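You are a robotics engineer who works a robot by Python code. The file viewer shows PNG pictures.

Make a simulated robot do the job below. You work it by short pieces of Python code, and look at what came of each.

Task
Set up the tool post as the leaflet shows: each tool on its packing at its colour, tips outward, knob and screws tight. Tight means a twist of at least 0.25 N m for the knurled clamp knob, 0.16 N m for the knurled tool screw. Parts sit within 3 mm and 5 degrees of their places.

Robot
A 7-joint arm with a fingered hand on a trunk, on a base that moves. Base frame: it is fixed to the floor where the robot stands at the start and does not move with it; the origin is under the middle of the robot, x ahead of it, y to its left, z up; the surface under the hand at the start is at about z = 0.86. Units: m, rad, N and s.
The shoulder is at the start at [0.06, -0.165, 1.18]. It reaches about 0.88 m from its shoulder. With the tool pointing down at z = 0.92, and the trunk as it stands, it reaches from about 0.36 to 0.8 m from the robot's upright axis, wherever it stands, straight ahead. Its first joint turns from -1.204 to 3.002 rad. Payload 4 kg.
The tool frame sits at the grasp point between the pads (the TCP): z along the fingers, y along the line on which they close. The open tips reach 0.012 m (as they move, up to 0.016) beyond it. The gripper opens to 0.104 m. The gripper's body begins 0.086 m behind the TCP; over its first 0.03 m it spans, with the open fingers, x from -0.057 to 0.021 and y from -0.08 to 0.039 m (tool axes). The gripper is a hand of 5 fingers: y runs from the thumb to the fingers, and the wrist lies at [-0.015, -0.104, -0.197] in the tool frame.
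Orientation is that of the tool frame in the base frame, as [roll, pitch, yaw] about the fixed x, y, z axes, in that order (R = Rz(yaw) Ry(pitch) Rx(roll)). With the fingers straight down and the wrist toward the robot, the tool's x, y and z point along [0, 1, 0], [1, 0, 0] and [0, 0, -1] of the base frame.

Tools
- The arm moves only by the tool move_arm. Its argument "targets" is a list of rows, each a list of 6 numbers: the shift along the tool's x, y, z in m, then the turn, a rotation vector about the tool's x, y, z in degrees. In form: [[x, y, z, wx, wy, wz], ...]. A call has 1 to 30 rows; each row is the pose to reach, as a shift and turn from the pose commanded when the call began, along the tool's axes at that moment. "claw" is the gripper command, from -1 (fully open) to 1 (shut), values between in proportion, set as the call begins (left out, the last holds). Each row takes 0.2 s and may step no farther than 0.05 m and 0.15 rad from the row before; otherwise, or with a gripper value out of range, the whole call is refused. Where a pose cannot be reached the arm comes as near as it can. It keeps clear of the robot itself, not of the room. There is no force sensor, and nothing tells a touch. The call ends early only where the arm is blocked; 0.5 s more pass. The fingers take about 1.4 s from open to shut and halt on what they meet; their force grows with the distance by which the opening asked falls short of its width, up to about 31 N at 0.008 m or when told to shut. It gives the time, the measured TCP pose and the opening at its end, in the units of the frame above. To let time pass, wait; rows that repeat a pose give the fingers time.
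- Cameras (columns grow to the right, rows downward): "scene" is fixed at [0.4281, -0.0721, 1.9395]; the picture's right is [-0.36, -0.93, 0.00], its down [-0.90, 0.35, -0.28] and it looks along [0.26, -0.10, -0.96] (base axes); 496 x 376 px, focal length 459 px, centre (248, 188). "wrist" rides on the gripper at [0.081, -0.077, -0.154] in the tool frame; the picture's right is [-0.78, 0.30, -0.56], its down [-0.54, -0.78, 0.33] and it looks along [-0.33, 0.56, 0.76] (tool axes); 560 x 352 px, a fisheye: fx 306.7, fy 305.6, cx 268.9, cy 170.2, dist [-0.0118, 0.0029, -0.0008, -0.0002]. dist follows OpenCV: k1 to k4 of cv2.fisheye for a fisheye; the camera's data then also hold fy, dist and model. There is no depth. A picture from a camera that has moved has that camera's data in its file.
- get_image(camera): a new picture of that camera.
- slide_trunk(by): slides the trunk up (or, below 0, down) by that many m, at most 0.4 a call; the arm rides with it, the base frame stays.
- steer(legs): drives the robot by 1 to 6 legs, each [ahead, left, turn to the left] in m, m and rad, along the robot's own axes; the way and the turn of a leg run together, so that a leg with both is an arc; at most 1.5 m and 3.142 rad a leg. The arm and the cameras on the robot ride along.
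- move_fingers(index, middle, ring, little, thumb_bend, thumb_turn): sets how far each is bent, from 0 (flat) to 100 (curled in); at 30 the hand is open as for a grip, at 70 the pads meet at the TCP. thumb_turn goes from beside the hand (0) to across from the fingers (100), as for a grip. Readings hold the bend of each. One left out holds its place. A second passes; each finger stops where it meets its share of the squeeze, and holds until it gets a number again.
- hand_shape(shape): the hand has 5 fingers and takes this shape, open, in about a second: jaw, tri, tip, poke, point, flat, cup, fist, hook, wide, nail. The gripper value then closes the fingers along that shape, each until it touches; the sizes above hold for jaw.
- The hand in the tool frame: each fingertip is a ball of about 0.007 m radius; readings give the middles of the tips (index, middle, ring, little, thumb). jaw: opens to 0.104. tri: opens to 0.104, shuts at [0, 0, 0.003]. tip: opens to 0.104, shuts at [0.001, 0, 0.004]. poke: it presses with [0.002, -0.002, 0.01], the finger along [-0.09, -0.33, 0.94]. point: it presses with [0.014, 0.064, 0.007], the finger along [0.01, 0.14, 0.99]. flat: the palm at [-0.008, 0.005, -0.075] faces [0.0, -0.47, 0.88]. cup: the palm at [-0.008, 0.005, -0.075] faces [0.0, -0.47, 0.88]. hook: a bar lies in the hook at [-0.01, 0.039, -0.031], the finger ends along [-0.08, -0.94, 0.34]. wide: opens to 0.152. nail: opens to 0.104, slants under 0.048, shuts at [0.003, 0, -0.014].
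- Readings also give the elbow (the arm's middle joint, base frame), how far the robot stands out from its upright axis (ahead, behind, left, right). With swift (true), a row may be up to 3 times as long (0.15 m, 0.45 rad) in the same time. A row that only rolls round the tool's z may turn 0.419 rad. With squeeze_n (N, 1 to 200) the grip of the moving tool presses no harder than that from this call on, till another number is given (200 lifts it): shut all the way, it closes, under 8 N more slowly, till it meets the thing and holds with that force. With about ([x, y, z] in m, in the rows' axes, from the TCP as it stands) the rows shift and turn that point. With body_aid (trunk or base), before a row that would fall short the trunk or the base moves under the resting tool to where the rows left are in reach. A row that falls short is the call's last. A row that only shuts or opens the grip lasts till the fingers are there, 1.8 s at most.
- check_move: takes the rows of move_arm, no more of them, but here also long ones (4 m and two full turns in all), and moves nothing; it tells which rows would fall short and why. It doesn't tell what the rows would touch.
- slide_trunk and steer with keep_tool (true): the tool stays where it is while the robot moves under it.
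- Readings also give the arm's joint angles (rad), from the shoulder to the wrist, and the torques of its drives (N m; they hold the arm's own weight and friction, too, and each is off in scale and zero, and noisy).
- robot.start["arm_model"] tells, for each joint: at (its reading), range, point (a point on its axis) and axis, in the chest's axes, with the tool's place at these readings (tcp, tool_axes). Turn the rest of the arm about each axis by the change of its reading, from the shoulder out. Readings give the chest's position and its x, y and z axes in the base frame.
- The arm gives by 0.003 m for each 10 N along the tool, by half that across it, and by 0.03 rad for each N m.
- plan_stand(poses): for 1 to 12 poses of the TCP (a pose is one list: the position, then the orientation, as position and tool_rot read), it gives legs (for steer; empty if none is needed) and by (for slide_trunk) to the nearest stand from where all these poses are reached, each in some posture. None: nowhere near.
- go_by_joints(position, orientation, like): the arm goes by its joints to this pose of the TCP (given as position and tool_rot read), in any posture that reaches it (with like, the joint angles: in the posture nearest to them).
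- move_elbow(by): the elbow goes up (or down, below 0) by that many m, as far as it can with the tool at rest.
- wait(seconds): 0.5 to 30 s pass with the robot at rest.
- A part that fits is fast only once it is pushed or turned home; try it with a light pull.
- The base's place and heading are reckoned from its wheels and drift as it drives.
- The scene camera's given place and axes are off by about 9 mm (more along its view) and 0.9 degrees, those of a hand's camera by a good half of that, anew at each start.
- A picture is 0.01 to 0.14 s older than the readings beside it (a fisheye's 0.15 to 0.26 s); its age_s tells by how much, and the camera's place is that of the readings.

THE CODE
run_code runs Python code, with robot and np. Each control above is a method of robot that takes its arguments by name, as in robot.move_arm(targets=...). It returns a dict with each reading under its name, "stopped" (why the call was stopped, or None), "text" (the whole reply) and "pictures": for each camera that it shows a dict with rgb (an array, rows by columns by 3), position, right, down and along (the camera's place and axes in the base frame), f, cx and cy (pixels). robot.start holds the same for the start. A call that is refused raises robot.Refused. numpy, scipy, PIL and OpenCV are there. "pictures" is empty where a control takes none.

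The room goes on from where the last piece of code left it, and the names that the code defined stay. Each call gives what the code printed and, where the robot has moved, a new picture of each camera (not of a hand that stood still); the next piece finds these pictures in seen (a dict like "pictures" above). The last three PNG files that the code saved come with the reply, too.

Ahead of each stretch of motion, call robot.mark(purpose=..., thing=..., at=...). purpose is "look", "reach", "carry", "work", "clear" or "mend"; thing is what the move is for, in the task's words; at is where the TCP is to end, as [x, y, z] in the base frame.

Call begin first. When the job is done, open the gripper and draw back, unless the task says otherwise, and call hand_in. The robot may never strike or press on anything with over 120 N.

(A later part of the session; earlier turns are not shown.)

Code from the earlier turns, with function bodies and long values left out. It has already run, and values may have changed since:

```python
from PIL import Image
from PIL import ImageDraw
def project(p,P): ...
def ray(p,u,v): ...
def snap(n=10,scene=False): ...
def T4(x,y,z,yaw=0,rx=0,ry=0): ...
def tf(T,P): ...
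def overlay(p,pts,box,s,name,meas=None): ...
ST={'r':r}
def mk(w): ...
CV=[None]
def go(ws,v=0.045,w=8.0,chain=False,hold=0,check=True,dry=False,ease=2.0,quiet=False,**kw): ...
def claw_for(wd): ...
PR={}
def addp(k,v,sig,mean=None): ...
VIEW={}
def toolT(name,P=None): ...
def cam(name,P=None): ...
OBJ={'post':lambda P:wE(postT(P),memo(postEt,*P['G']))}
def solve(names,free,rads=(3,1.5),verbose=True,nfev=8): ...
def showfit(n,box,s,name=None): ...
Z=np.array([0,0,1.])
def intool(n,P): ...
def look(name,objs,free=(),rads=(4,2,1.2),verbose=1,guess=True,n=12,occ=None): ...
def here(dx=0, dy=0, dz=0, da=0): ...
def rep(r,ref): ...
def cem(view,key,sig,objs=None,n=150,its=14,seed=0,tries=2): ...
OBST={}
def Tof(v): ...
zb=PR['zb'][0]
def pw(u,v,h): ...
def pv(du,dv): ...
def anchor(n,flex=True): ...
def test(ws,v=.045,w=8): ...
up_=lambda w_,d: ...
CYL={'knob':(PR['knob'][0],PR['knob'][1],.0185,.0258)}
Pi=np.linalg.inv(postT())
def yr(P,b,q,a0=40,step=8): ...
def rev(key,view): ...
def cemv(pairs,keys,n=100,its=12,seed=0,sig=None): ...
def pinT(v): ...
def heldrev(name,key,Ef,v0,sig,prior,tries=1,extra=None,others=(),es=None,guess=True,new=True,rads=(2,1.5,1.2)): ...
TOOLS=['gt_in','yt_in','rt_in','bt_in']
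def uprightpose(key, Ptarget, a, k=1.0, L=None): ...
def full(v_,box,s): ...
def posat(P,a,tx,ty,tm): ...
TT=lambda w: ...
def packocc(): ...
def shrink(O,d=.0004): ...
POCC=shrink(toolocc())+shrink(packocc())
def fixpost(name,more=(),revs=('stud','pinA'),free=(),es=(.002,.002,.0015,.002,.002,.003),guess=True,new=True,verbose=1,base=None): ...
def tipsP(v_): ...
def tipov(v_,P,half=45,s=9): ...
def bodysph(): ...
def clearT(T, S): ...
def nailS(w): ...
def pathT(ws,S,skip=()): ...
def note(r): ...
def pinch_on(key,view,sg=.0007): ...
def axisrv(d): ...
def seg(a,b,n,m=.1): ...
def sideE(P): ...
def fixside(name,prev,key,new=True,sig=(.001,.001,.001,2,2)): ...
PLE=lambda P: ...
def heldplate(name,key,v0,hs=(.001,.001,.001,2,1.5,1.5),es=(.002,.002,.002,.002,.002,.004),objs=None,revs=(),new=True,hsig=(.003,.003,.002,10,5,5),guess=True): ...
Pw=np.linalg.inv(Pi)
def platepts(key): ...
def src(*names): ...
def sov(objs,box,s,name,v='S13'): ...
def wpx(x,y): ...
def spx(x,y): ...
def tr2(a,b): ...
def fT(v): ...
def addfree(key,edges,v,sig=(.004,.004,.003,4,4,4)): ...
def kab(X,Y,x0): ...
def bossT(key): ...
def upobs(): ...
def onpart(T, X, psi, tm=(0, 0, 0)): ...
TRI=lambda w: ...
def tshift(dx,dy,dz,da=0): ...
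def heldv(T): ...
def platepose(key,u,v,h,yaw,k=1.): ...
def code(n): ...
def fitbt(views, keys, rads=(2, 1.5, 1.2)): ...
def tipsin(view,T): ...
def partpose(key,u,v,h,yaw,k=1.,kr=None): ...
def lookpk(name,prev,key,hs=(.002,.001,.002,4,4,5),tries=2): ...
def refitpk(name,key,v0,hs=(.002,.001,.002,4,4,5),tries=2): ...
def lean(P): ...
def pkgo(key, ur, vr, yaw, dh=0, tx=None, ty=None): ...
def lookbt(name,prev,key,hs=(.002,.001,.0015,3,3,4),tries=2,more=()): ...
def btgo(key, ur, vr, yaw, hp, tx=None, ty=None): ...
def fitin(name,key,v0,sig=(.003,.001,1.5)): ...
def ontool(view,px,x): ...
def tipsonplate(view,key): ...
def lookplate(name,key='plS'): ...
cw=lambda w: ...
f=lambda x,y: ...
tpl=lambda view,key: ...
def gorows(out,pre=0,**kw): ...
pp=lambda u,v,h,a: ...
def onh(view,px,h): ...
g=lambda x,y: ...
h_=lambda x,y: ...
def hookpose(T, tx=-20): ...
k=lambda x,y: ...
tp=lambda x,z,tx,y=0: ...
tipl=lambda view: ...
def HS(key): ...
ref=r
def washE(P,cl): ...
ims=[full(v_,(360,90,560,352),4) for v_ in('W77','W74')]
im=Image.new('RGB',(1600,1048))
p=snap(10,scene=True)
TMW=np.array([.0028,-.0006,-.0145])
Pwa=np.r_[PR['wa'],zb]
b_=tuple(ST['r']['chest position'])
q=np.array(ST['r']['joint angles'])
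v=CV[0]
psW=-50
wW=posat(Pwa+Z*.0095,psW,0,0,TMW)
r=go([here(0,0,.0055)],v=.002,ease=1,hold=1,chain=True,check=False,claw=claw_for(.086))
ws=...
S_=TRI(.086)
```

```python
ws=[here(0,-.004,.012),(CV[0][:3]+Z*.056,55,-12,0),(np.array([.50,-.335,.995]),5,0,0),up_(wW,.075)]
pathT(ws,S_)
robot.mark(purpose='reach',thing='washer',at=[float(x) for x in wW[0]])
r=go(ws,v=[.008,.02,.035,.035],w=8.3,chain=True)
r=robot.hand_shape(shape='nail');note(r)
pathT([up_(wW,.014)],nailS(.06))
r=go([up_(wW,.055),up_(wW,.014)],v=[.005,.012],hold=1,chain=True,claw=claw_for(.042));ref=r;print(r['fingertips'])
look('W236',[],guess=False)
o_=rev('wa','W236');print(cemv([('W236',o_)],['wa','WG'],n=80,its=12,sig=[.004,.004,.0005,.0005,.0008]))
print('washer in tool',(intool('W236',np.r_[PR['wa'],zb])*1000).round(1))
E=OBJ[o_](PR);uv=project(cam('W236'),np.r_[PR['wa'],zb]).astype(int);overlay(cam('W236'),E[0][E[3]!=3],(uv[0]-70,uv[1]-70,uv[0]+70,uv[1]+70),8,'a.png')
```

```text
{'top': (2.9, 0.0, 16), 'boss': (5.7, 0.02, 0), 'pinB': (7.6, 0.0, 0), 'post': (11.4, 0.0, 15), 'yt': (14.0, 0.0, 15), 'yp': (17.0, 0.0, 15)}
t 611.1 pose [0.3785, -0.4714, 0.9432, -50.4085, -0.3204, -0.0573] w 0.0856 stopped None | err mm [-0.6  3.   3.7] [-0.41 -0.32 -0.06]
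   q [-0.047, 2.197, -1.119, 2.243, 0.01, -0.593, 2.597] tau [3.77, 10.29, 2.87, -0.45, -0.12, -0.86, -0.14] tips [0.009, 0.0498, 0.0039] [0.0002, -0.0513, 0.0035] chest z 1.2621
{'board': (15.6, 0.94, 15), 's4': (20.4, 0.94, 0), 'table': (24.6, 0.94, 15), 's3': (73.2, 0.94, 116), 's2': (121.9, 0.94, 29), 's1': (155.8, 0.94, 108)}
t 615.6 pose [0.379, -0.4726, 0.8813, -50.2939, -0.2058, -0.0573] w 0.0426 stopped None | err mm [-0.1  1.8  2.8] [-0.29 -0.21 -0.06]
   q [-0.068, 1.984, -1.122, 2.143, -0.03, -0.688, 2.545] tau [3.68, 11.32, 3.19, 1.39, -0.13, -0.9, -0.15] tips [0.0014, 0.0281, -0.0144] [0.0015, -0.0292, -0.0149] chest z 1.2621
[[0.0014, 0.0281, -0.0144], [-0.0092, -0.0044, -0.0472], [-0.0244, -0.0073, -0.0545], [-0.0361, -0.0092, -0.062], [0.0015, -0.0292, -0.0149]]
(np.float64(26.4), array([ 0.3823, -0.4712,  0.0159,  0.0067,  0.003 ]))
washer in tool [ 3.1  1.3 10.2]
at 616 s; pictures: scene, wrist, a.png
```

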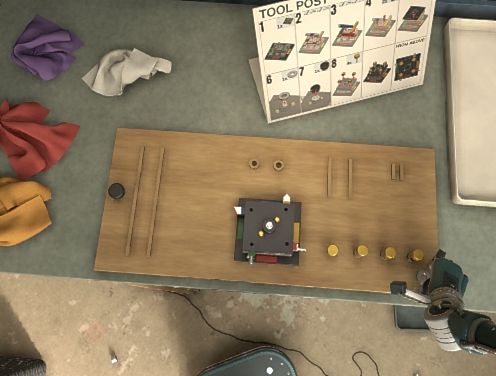

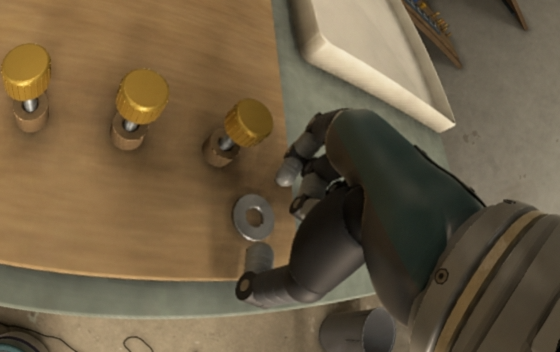

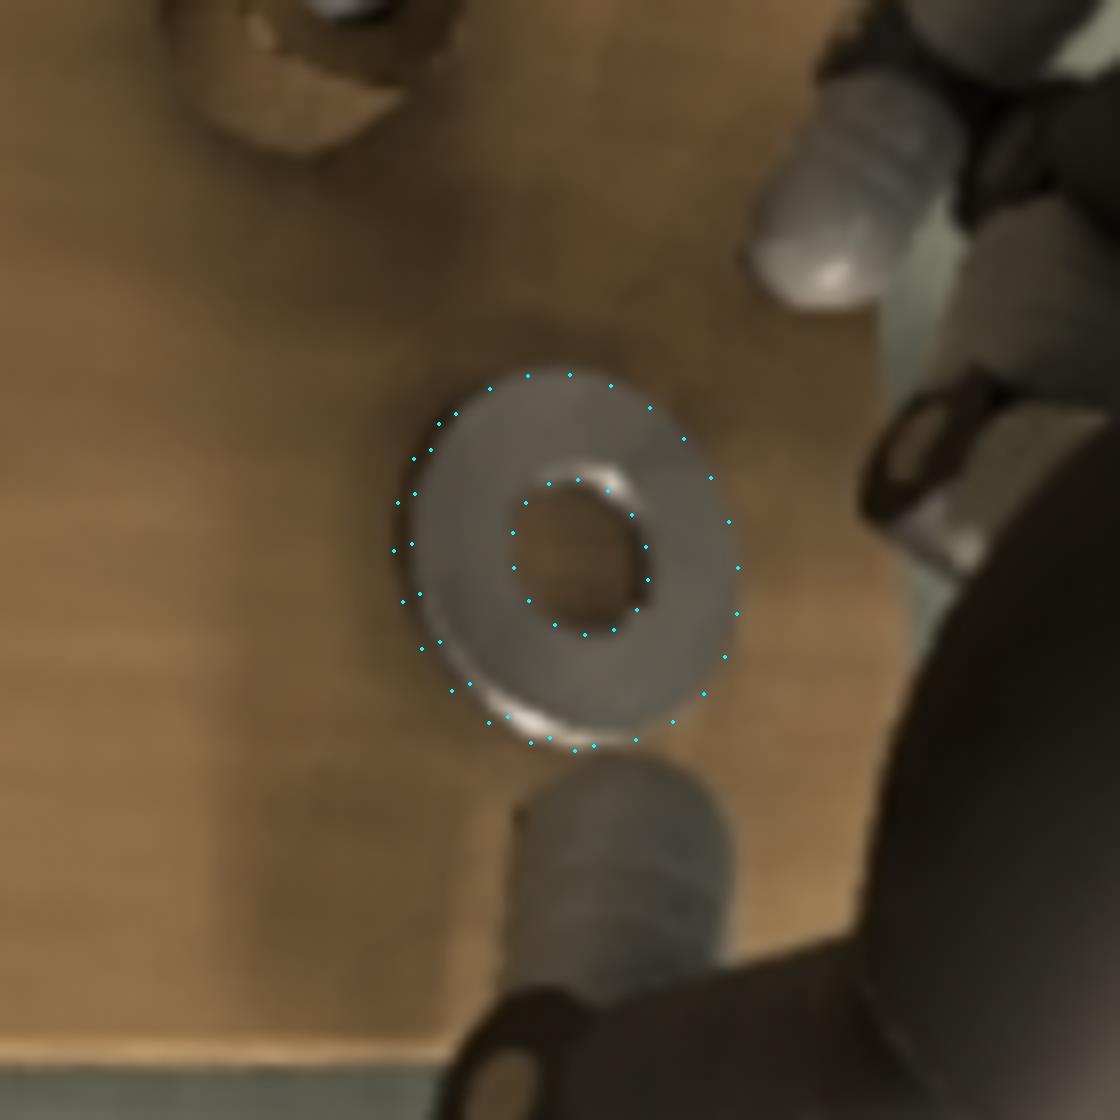

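```python
anchor('W236',flex=False)
r=go([tshift(.3,1.8,9),tshift(.3,1.8,16.0)],v=[.005,.003],hold=1,chain=True);rep(r,ref)
def lookwa(name,free=True):
    look(name,[],guess=False);o_=rev('wa',name);old=PR['wa'].copy()
    cemv([(name,o_)],['e_'+name],n=80,its=12,sig=[.002,.002,.002,.001,.001,.001])
    print('washer in tool',(intool(name,np.r_[PR['wa'],zb])*1000).round(1),PR['e_'+name].round(4))
    E=OBJ[o_](PR);uv=project(cam(name),np.r_[PR['wa'],zb]).astype(int);overlay(cam(name),E[0][E[3]!=3],(uv[0]-60,uv[1]-60,uv[0]+60,uv[1]+60),8,'a.png')
lookwa('W237')
```

```text
t 617.3 pose [0.3802, -0.4729, 0.866, -50.2941, -0.2058, 0.0573] w 0.0426 stopped None | err mm [-0.2  0.5  2.3] [-0.26  0.01  0.01]
   q [-0.073, 1.932, -1.117, 2.11, -0.031, -0.702, 2.527] tau [4.32, 11.13, 2.95, 1.3, -0.2, -0.69, -0.12] tips [0.0014, 0.0274, -0.0138] [0.0015, -0.0292, -0.0149] chest z 1.2621
z 0.866 cmd 0.8637 F [-0.7 -0.1  1.3] tips [0.0014, 0.0274, -0.0138] [0.0015, -0.0292, -0.0149] w 0.0426
washer in tool [ 1.5  0.6 -4.8] [ 0.0013  0.0011 -0.0012 -0.0001  0.0001  0.    ]
at 618 s; pictures: scene, wrist, a.png
```

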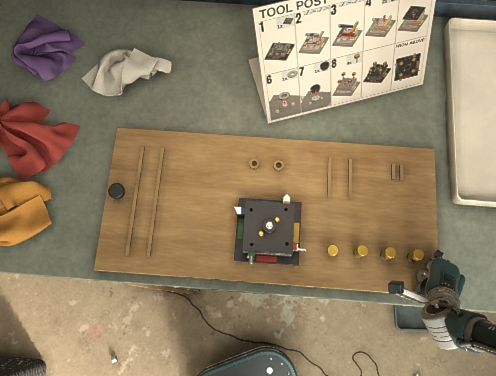

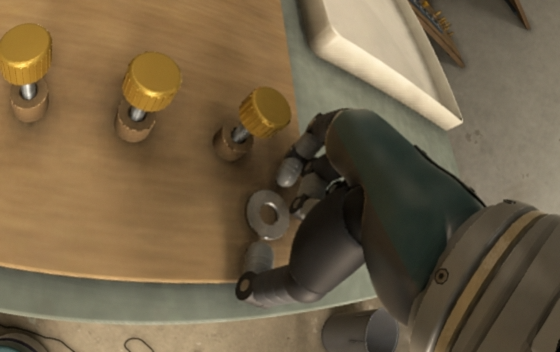

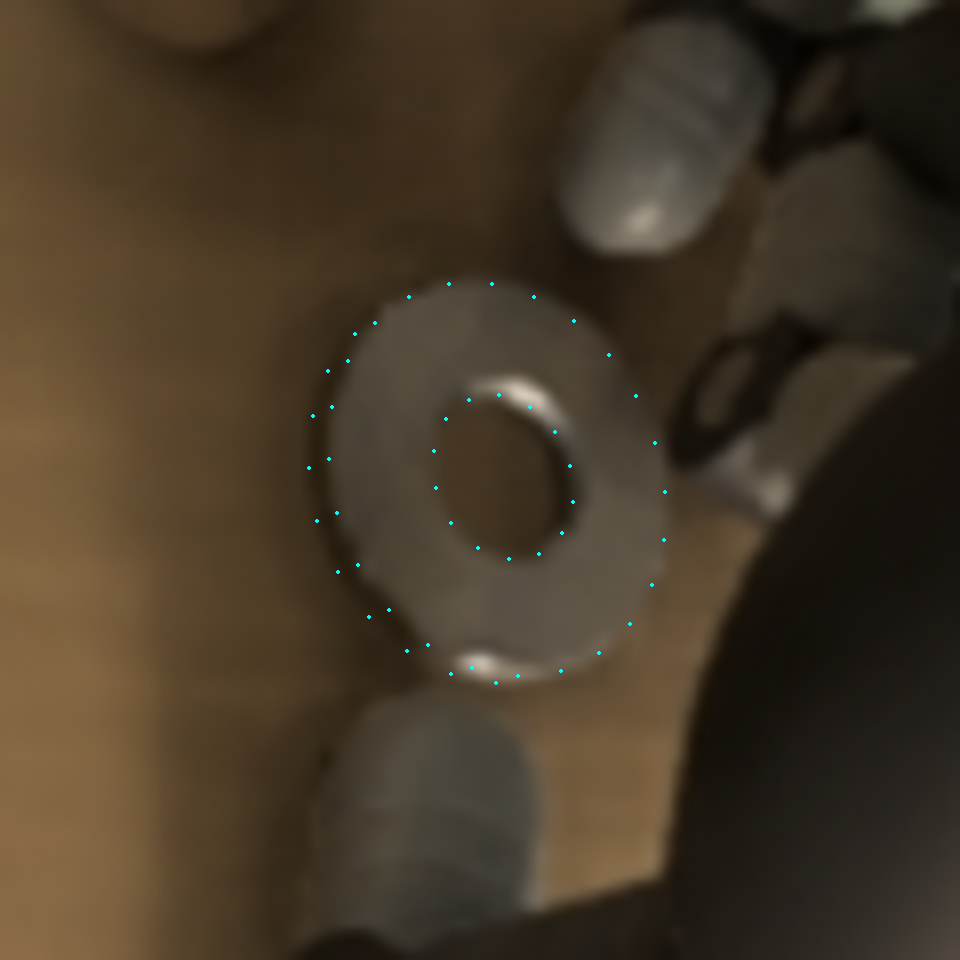

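```python
r=go([tshift(-1.4,1.2,2.0)],v=.002,ease=1,hold=1,chain=True,check=False);rep(r,ref)
lookwa('W238')
```

```text
t 621.0 pose [0.3805, -0.4732, 0.8655, -50.1794, -0.2631, 0.0] w 0.0416 stopped None | err mm [0.4 2.1 3.8] [-0.15 -0.05 -0.04]
   q [-0.072, 1.929, -1.119, 2.103, -0.037, -0.7, 2.531] tau [3.5, 10.16, 2.3, 1.26, -0.1, -0.3, -0.15] tips [0.0014, 0.0264, -0.0147] [0.0015, -0.0292, -0.0149] chest z 1.2608
z 0.8655 cmd 0.8617 F [-0.9 -0.   5.1] tips [0.0014, 0.0264, -0.0147] [0.0015, -0.0292, -0.0149] w 0.0416
washer in tool [ 1.9  0.2 -4.5] [ 0.0009  0.0005 -0.0004  0.      0.      0.    ]
at 621 s; pictures: scene, wrist, a.png
```

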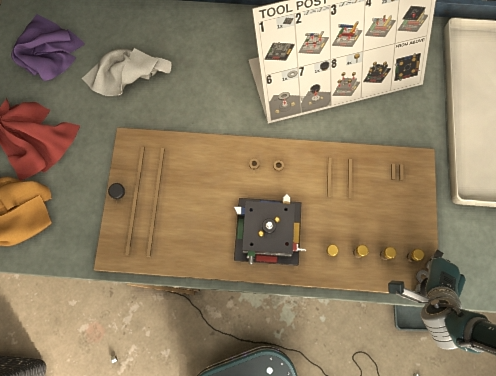

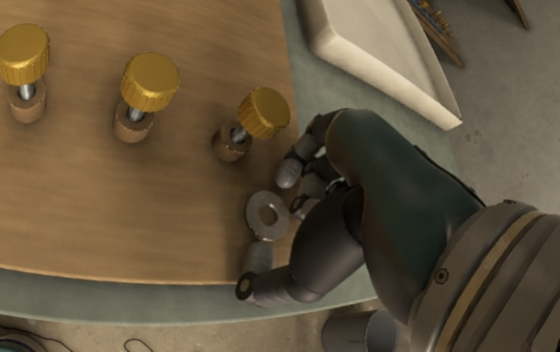

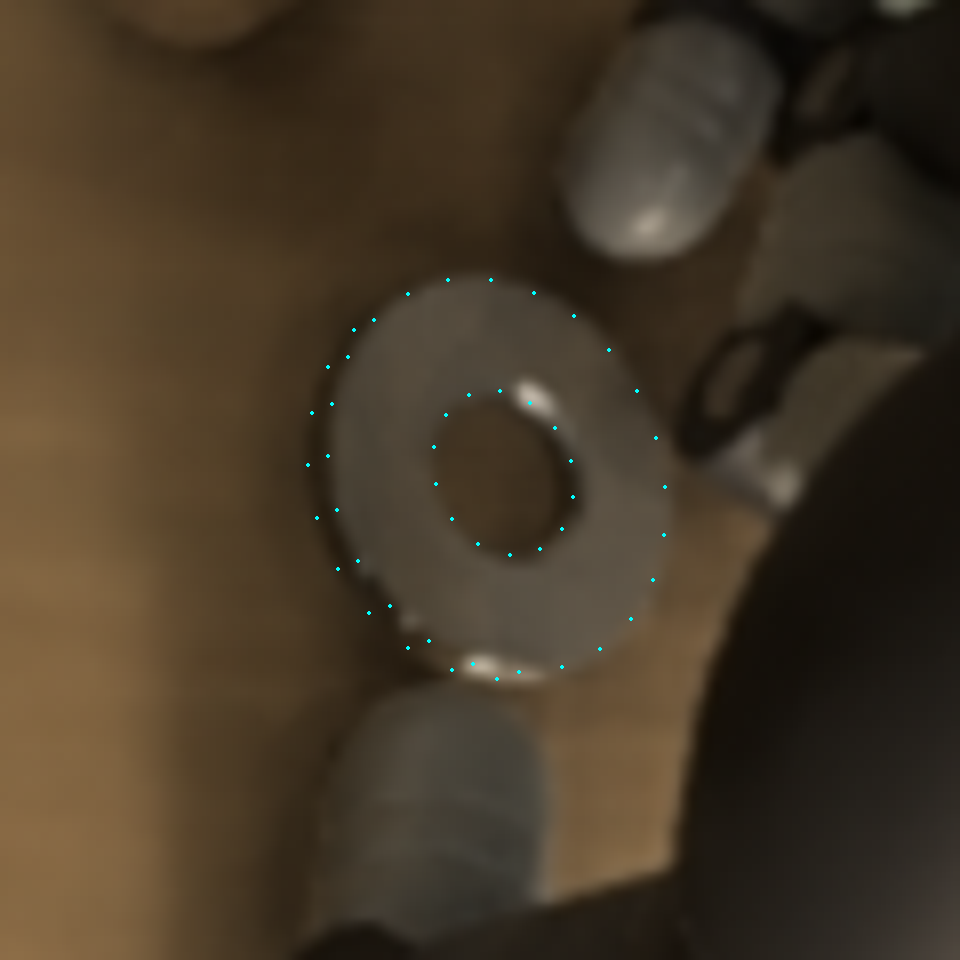

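```python
r=go([here(0,0,.0008)],v=.002,ease=1,hold=5,chain=True,check=False,claw=1,squeeze_n=6);rep(r,ref);print(r['bend'])
lookwa('W239')
```

```text
t 622.8 pose [0.378, -0.4731, 0.8651, -50.3512, -0.2058, -0.0573] w 0.0261 stopped None | err mm [-2.1  2.2  2.6] [-0.32  0.01 -0.1 ]
   q [-0.11, 1.93, -1.094, 2.1, -0.049, -0.698, 2.553] tau [3.93, 10.81, 2.84, 1.15, -0.14, -0.45, -0.12] tips [0.0031, 0.02, -0.0139] [0.0015, -0.0217, -0.0153] chest z 1.2629
z 0.8651 cmd 0.8625 F [-1.1 -0.   3.4] tips [0.0031, 0.02, -0.0139] [0.0015, -0.0217, -0.0153] w 0.0261
[71.0, 97.0, 99.0, 100.0, 50.0, 100.0]
washer in tool [ 2.7  1.1 -4.2] [-0.0008 -0.0005  0.0004 -0.      0.0001  0.    ]
at 623 s; pictures: scene, wrist, a.png
```

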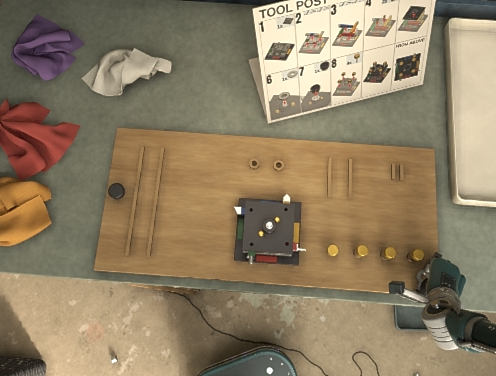

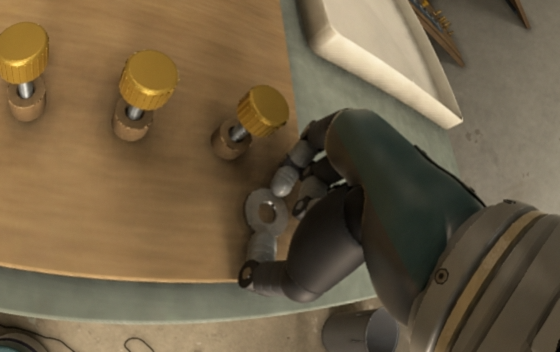

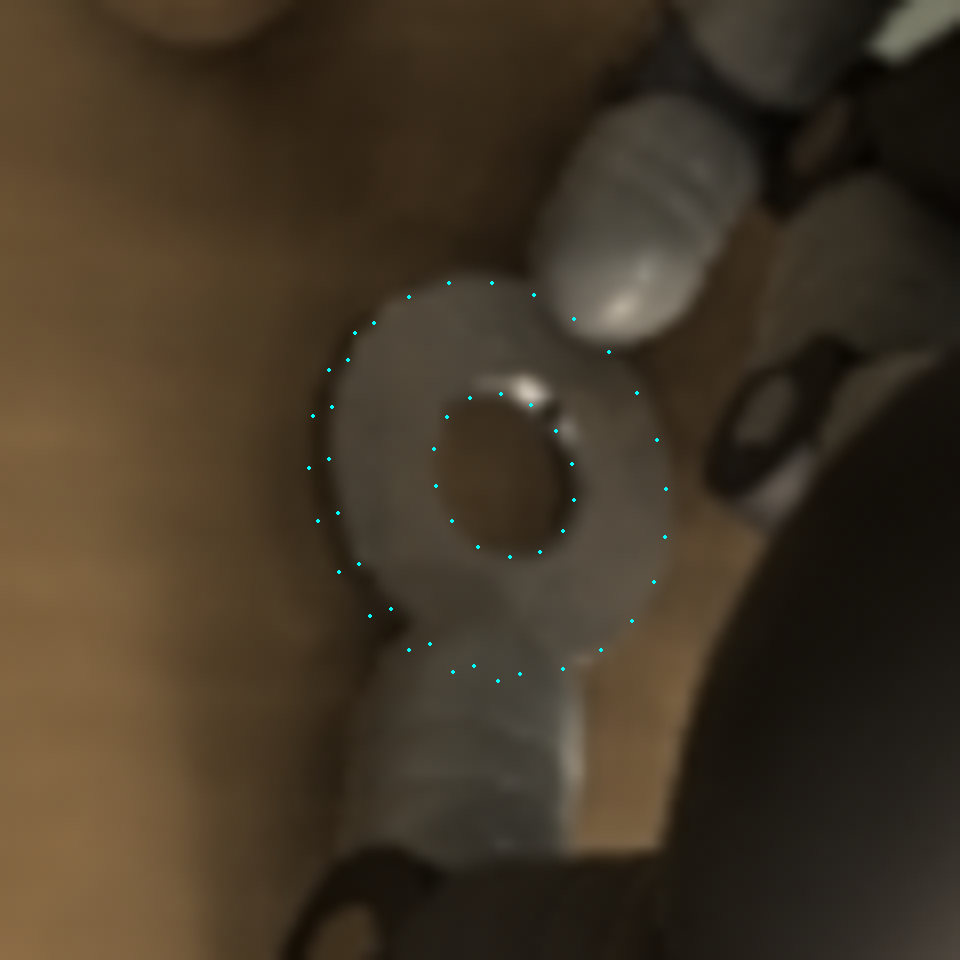

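```python
robot.mark(purpose='carry',thing='washer',at=[float(x) for x in pw(0,0,76.4-5)])
r=go([here(0,0,.003),here(0,0,.022)],v=[.0015,.007],ease=1,chain=True,check=False);rep(r,ref)
def heldwa(name,key,v0,sig=(.0015,.0015,.002,8,12),others=(),es=None):
    o_=heldrev(name,key,washE,v0,sig,(.004,.004,.002,15,20),others=others,es=es)
    E=OBJ[o_](PR);uv=project(cam(name),tf(toolT(name),PR[key][:3])).astype(int);overlay(cam(name),E[0][E[3]!=3],(uv[0]-60,uv[1]-60,uv[0]+60,uv[1]+60),8,'a.png')
heldwa('W240','hw240',[.0027,.0005,-.0042,0,0])
```

```text
t 624.3 pose [0.3791, -0.4745, 0.8853, -50.2366, -0.2058, -0.0573] w 0.0254 stopped None | err mm [-1.   0.8  0.8] [-0.2   0.01 -0.1 ]
   q [-0.089, 1.998, -1.105, 2.14, -0.031, -0.675, 2.562] tau [4.17, 11.77, 2.88, 1.32, -0.17, -0.69, -0.11] tips [0.0031, 0.02, -0.0139] [0.0015, -0.0217, -0.0153] chest z 1.2643
z 0.8853 cmd 0.8845 F [ 0.2 -0.5 -0.4] tips [0.0031, 0.02, -0.0139] [0.0015, -0.0217, -0.0153] w 0.0254
(np.float64(9.3), array([ 0.0034,  0.002 , -0.0042, -1.4739, -3.2153]))
hw240 [ 0.004   0.0015 -0.0053 -5.1038 -2.0045] +- [0.0006 0.0007 0.0012 2.0603 1.969 ]
e_W240 [ 0.  0.  0. -0.  0. -0.] +- [0.0015 0.0015 0.0015 0.002  0.002  0.002 ]
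{'W240': (27, 0.23)} cost 12.0 0.6
at 624 s; pictures: scene, wrist, a.png
```

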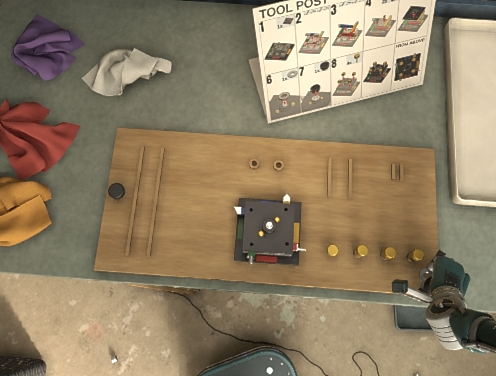

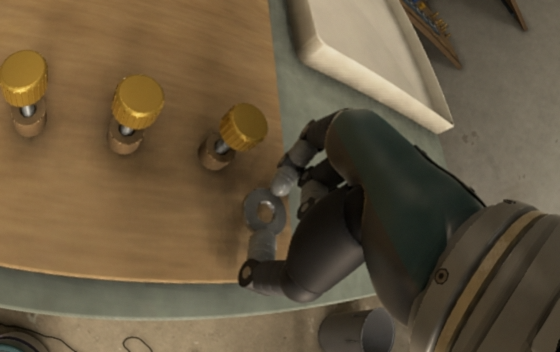

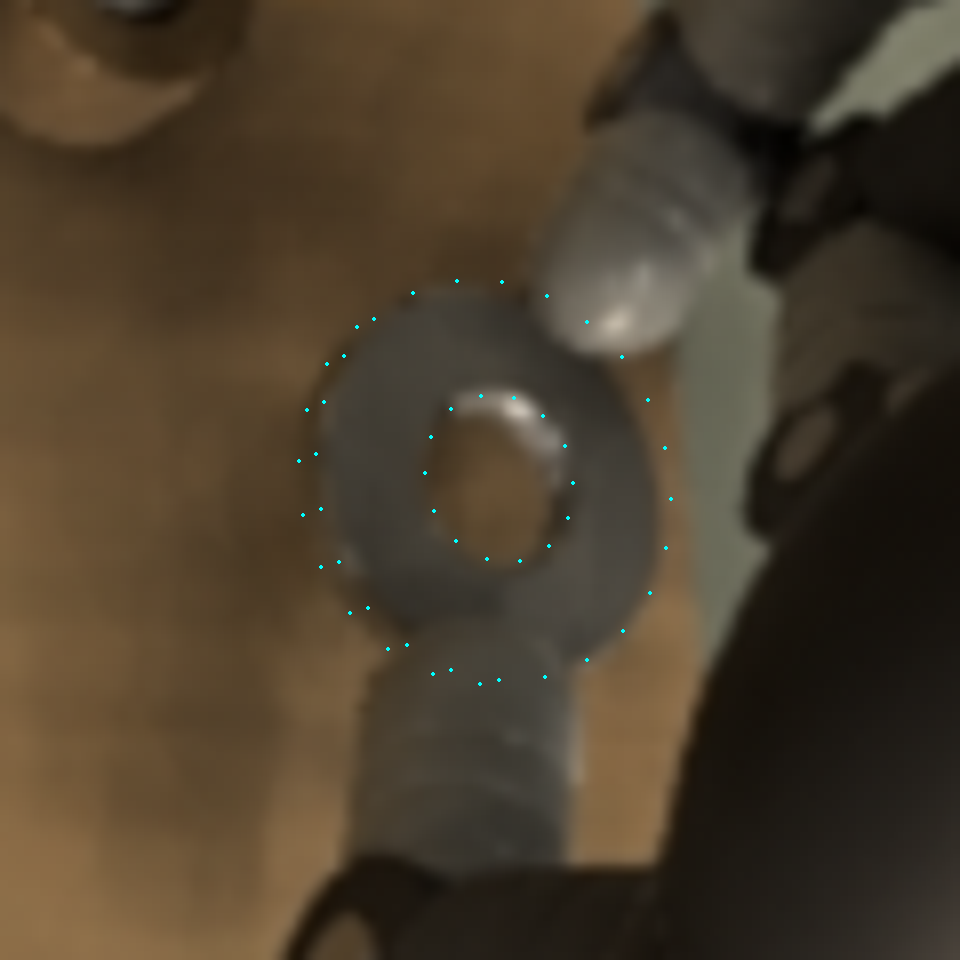

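```python
c0=project(cam('W240'),tf(toolT('W240'),PR['hw240'][:3])).astype(int);print(c0)
def rawcrop(v_,box,s,gain=2.2,name='a.png'):
    a=VIEW[v_]['p']['f32'][box[1]:box[3],box[0]:box[2]];a=np.clip(a*gain,0,255).astype(np.uint8)
    im=Image.fromarray(a).resize((a.shape[1]*s,a.shape[0]*s),Image.BICUBIC);im.save(name);return im
rawcrop('W240',(230,175,300,245),16)
rawcrop('W239',(230,175,300,245),16,name='b.png')
```

```text
[264 212]
at 624 s; pictures: a.png, b.png
```

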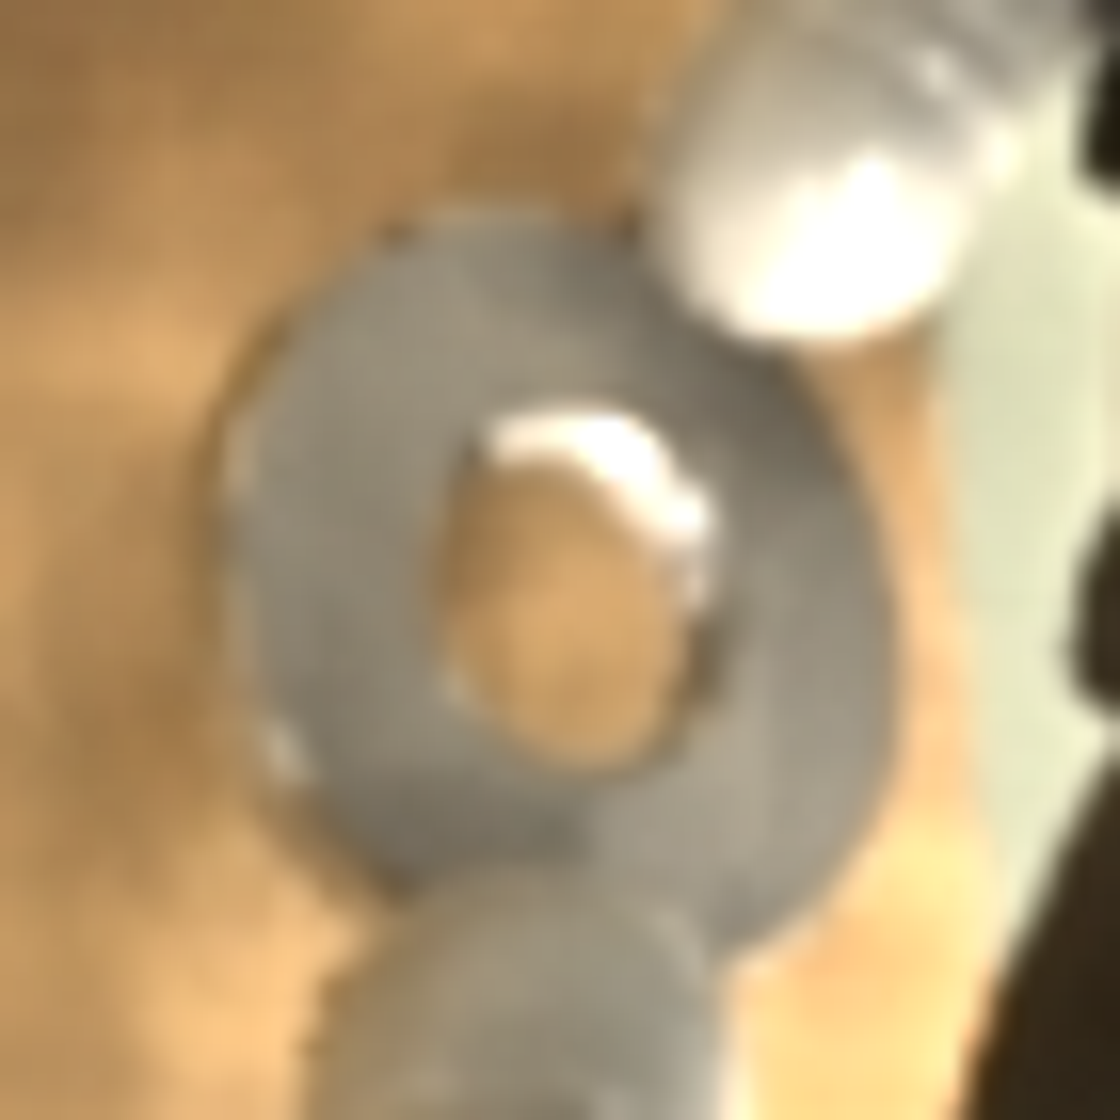

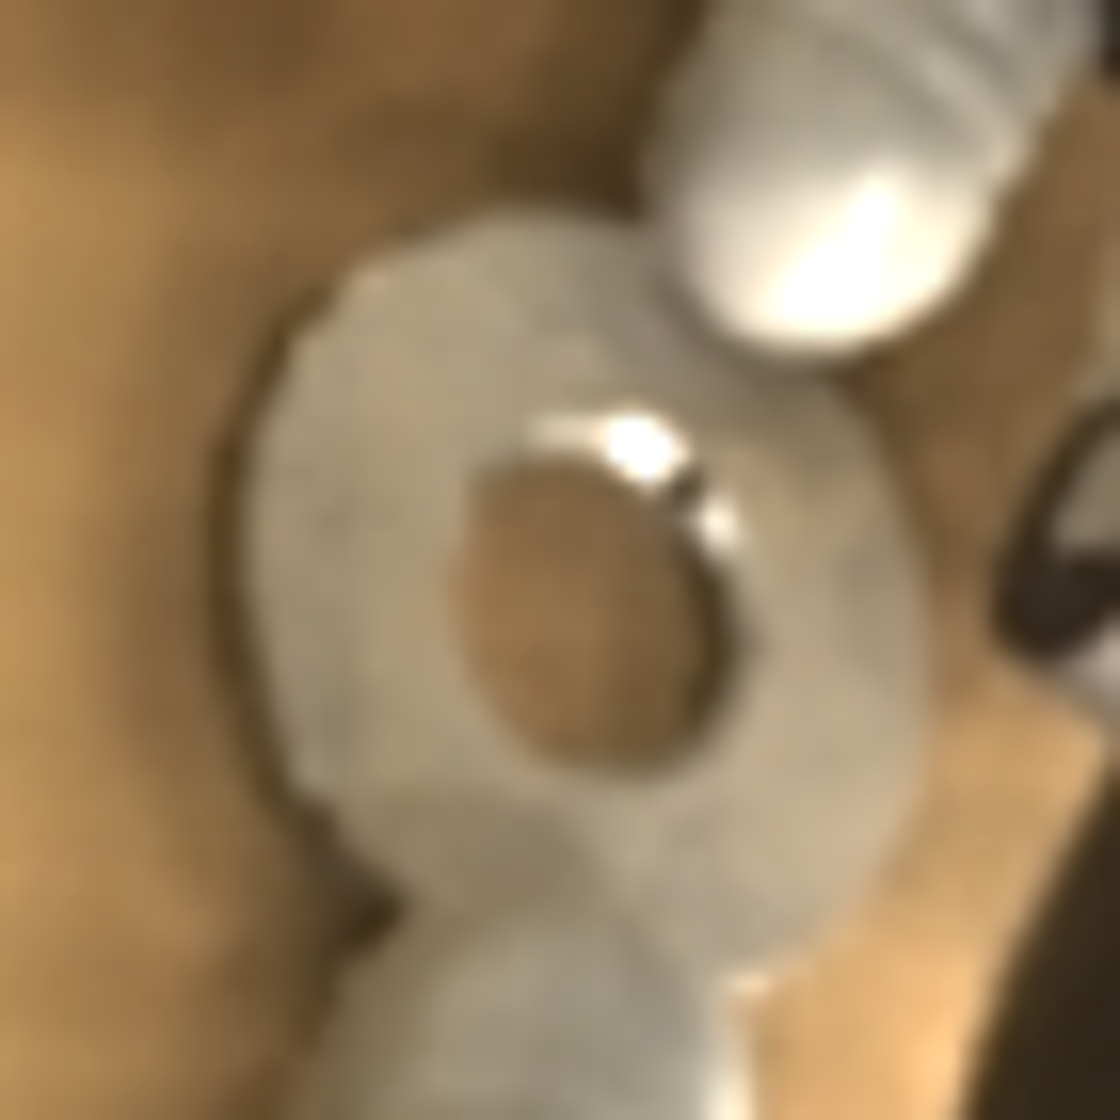

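```python
from scipy.optimize import least_squares
def rimfit(v_,pts,o,s,z0=-.0042,R=.016,t=.003,sz=.0004,st=10,inner=(),ri=.007):
    c=cam(v_);Ti=np.linalg.inv(toolT(v_));oc=tf(Ti,c['position'])
    dd=lambda pts:np.array([Ti[:3,:3]@ray(c,o[0]+(x+.5)/s-.5,o[1]+(y+.5)/s-.5) for x,y in pts]).reshape(-1,3)
    D=dd(list(pts)+list(inner));RR=np.r_[[R]*len(pts),[ri]*len(inner)]
    def f(x):
        T=np.linalg.inv(pinT(np.r_[x[:3]/1000,x[3:]]));o2=tf(T,oc);d2=D@T[:3,:3].T;P=o2+d2*((t-o2[2])/d2[:,2])[:,None]
        return np.r_[(np.hypot(P[:,0],P[:,1])-RR)/.00025,(x[2]/1000-z0)/sz,x[3:]/st]
    s_=least_squares(f,[3,0,z0*1000,0,0]);print(v_,s_.x.round(2),'res',(s_.fun[:-3]*.25).round(2));return np.r_[s_.x[:3]/1000,s_.x[3:]]
rimfit('W239',[(245,520),(265,690),(345,290),(530,205),(850,385),(910,550),(928,680),(900,840),(790,970)],(230,175),16)
hv=rimfit('W240',[(228,500),(245,690),(330,300),(490,205),(820,400),(880,550),(900,660),(870,800),(770,940)],(230,175),16)
```

```text
W239 [ 3.09  1.71 -4.45 -1.68 -0.05] res [ 0.07 -0.01  0.09  0.28  0.32 -0.38 -0.16  0.32  0.36]
W240 [ 4.21  1.3  -4.12 -2.63  3.46] res [ 0.15 -0.03 -0.33  0.14 -0.16 -0.14  0.32 -0.   -0.25]
at 624 s; pictures: none, as the robot has not moved
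```

```python
PR['hw240'][:]=hv;PR['hw240'][3]+=1.2
psA=-30
wh=uprightpose('hw240',pw(0,0,97),psA,k=.7,L=0)
ws=[here(0,0,.045),(pw(-40,-190,103),-40,0,0),up_(wh,.008),wh]
pathT(ws,np.r_[nailS(.026),[[.004,.001,-.005,.0165]]])
r=go(ws,v=[.015,.035,.03,.006],hold=1,chain=True,ease=2.5);ref=r
look('W241',[],guess=False)
rawcrop('W241',(190,130,340,290),7,gain=1.8)
```

```text
{'post': (-9.6, 0.99, 124), 'board': (4.6, 0.0, 124), 'boss': (4.9, 0.99, 124), 'table': (13.6, 0.0, 124), 's4': (15.1, 0.17, 124), 'pinB': (18.0, 0.99, 124)}
t 629.2 pose [0.6028, -0.1817, 0.9638, -30.0939, 1.1218, -2.5785] w 0.0254 stopped None | err mm [-1.  -1.   1.2] [-0.09  0.12 -0.15]
   q [-0.981, 2.442, 0.466, 2.187, 0.869, -1.059, 2.178] tau [16.91, 1.51, 4.63, 0.32, -0.46, -0.71, -0.1] tips [0.0031, 0.02, -0.0139] [0.0023, -0.0213, -0.0149] chest z 1.2628
at 629 s; pictures: scene, wrist, a.png
```

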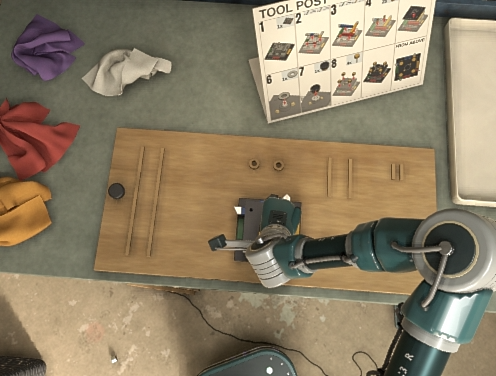

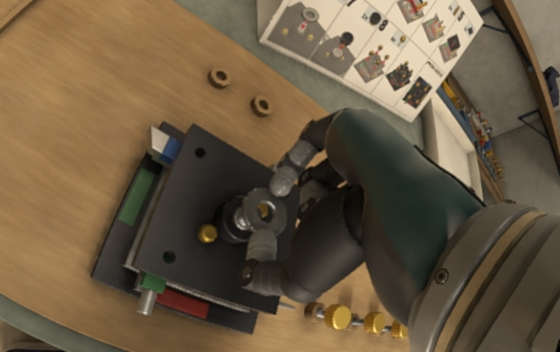

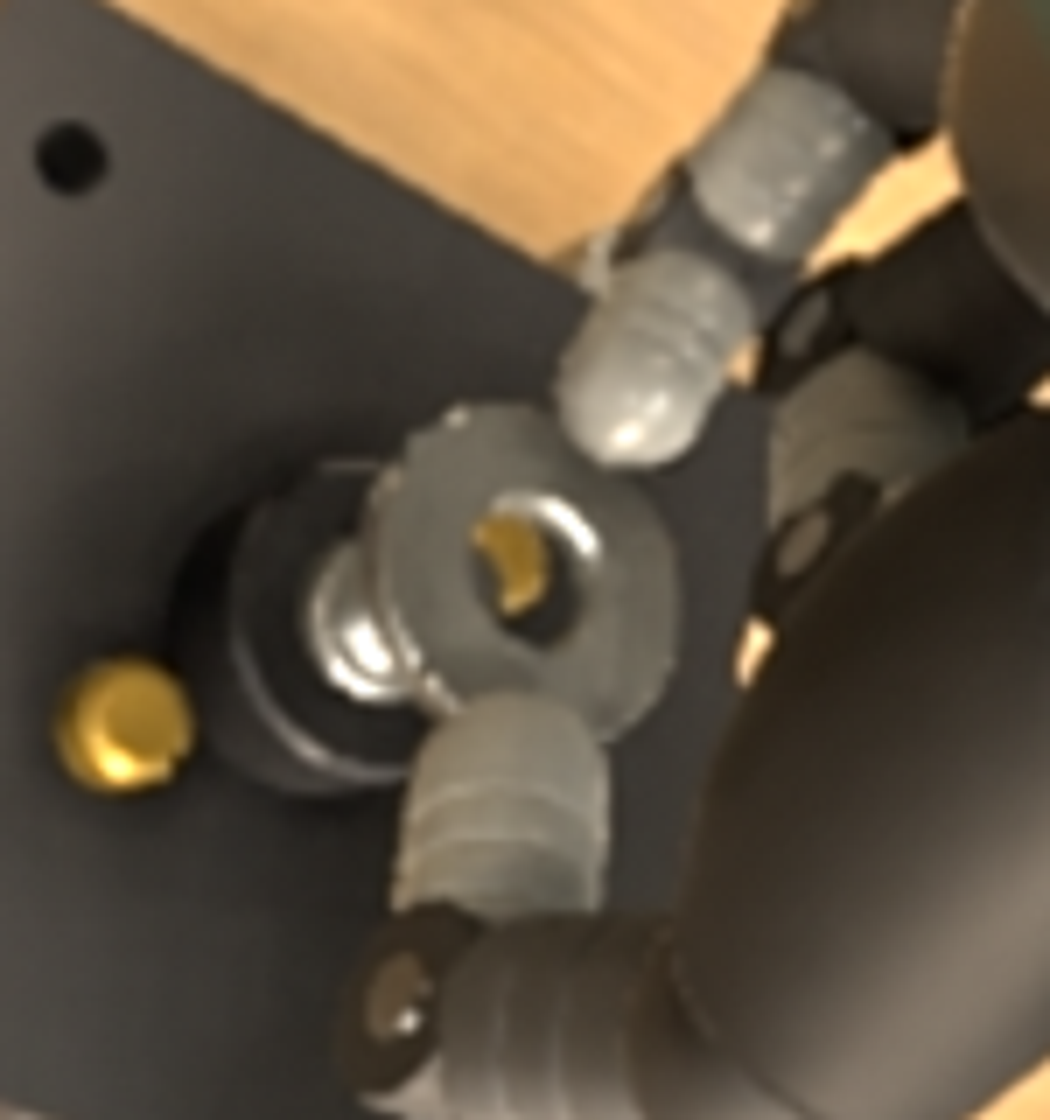

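```python
addfree('top',lambda P:PLE(P),np.r_[0,0,.0498,90.3,0,0],(.0003,.0003,.0003,.6,.15,.15))
POCC2=list(POCC)+[OBST['top']]
def fixtop(name,new=True,guess=True,es=(.002,.002,.002,.002,.002,.003),free=(),mask=None,verbose=1):
    if new: look(name,[],guess=guess)
    V=VIEW[name];V['occ']=POCC2
    cem(name,'e_'+name,es,['top'],n=60,its=10,tries=1)
    V.update(objs=['top','post2']+TOOLS,M={});solve([name],list(free),(2,1.4,1.1),verbose=verbose)
fixtop('W241',new=False,free=['top'])
showfit('W241',(80,110,330,340),6,'a.png')
hv=rimfit('W241',[(383,520),(390,600),(410,450),(500,403),(640,490),(672,550),(680,610),(665,680),(622,735)],(190,130),7)
addp('hw241',hv,.001)
T=Pi@toolT('W241')@pinT(hv);print('washer',(T[:3,3]*1000).round(1),np.degrees(T[:2,2]).round(1))
```

```text
top [ 0.0001  0.0003  0.05   90.7701 -0.0498 -0.0201] +- [0.0002 0.0002 0.0003 0.168  0.1335 0.1432]
e_W241 [ 0.0021 -0.0012 -0.0004  0.0001  0.0011  0.0026] +- [0.0002 0.0002 0.0003 0.0018 0.0018 0.0015]
{'W241': (107, 0.22)} cost 48.8 7.1
W241 [ 3.78  1.58 -4.41  2.98 -0.92] res [ 0.03 -0.02  0.11  0.32 -0.19  0.15 -0.01 -0.02  0.39]
washer [ 0.2 -1.  98.3] [4.3 3. ]
at 629 s; pictures: a.png
```

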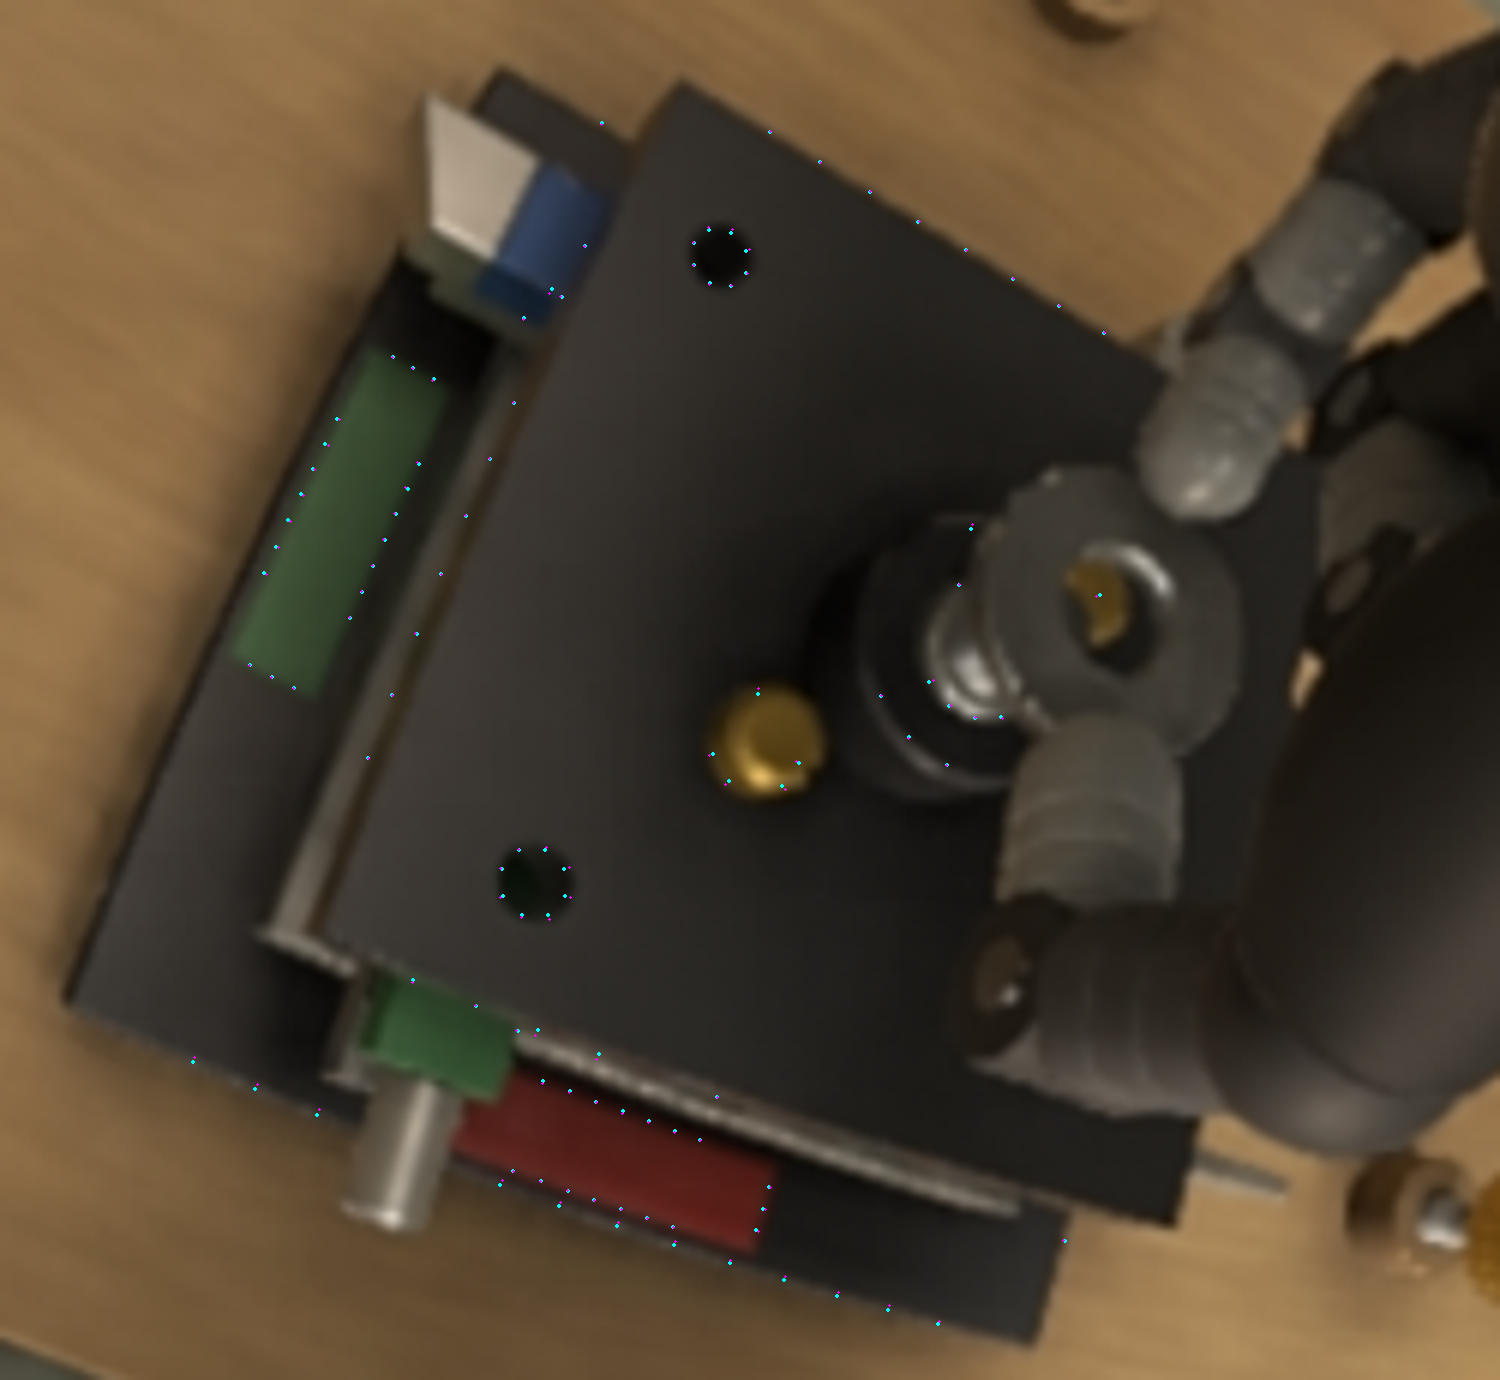

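```python
anchor('W241',flex=False);PR['hw241'][3:]=0;PR['hw241'][:3]=[.0039,.0014,-.0043]
r=go([uprightpose('hw241',pw(0.1,0.2,92.8),psA,L=0)],v=.002,w=2,hold=1,chain=True,check=False);rep(r,ref)
fixtop('W242')
T=Pi@toolT('W242')@pinT(PR['hw241']);print('washer',(T[:3,3]*1000).round(1),np.degrees(T[:2,2]).round(1))
def circ(v_,Tw,r_,z_,n=36): a=np.arange(n)*2*np.pi/n;return tf(Tw,np.c_[r_*np.cos(a),r_*np.sin(a),0*a+z_])
def ovc(v_,Ps,box,s,gain=1.8,name='a.png'):
    im=rawcrop(v_,box,s,gain);d_=ImageDraw.Draw(im)
    for P_,col in Ps:
        for q_ in project(cam(v_),P_): x_,y_=(q_[0]+.5-box[0])*s,(q_[1]+.5-box[1])*s;d_.ellipse([x_-2,y_-2,x_+2,y_+2],fill=col)
    im.save(name)
Tw=toolT('W242')@pinT(PR['hw241'])
ovc('W242',[(circ(0,Tw,.016,.003),'red'),(circ(0,Tw,.0068,.003,18),'red'),(circ(0,Pw,.0055,.0913,18),'cyan')],(215,175,300,255),13)
```

```text
t 630.4 pose [0.6036, -0.1809, 0.9584, -30.1837, 0.2058, -0.2865] w 0.0254 stopped None | err mm [-0.6 -0.8  0.4] [-0.18  0.21 -0.29]
   q [-1.005, 2.414, 0.468, 2.197, 0.792, -1.058, 2.227] tau [15.89, 2.26, 5.08, 0.03, -0.39, -0.67, -0.1] tips [0.0031, 0.02, -0.0139] [0.0023, -0.0213, -0.0149] chest z 1.2628
z 0.9584 cmd 0.958 F [-0.6 -0.3  1. ] tips [0.0031, 0.02, -0.0139] [0.0023, -0.0213, -0.0149] w 0.0254
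e_W242 [ 0.0003 -0.0023  0.001   0.0006  0.0011  0.0017] +- [0.0001 0.0001 0.0002 0.0016 0.0016 0.0013]
{'W242': (104, 0.29)} cost 44.1 4.0
washer [-0.1 -0.5 93.3] [0.1 0.2]
at 630 s; pictures: scene, wrist, a.png
```

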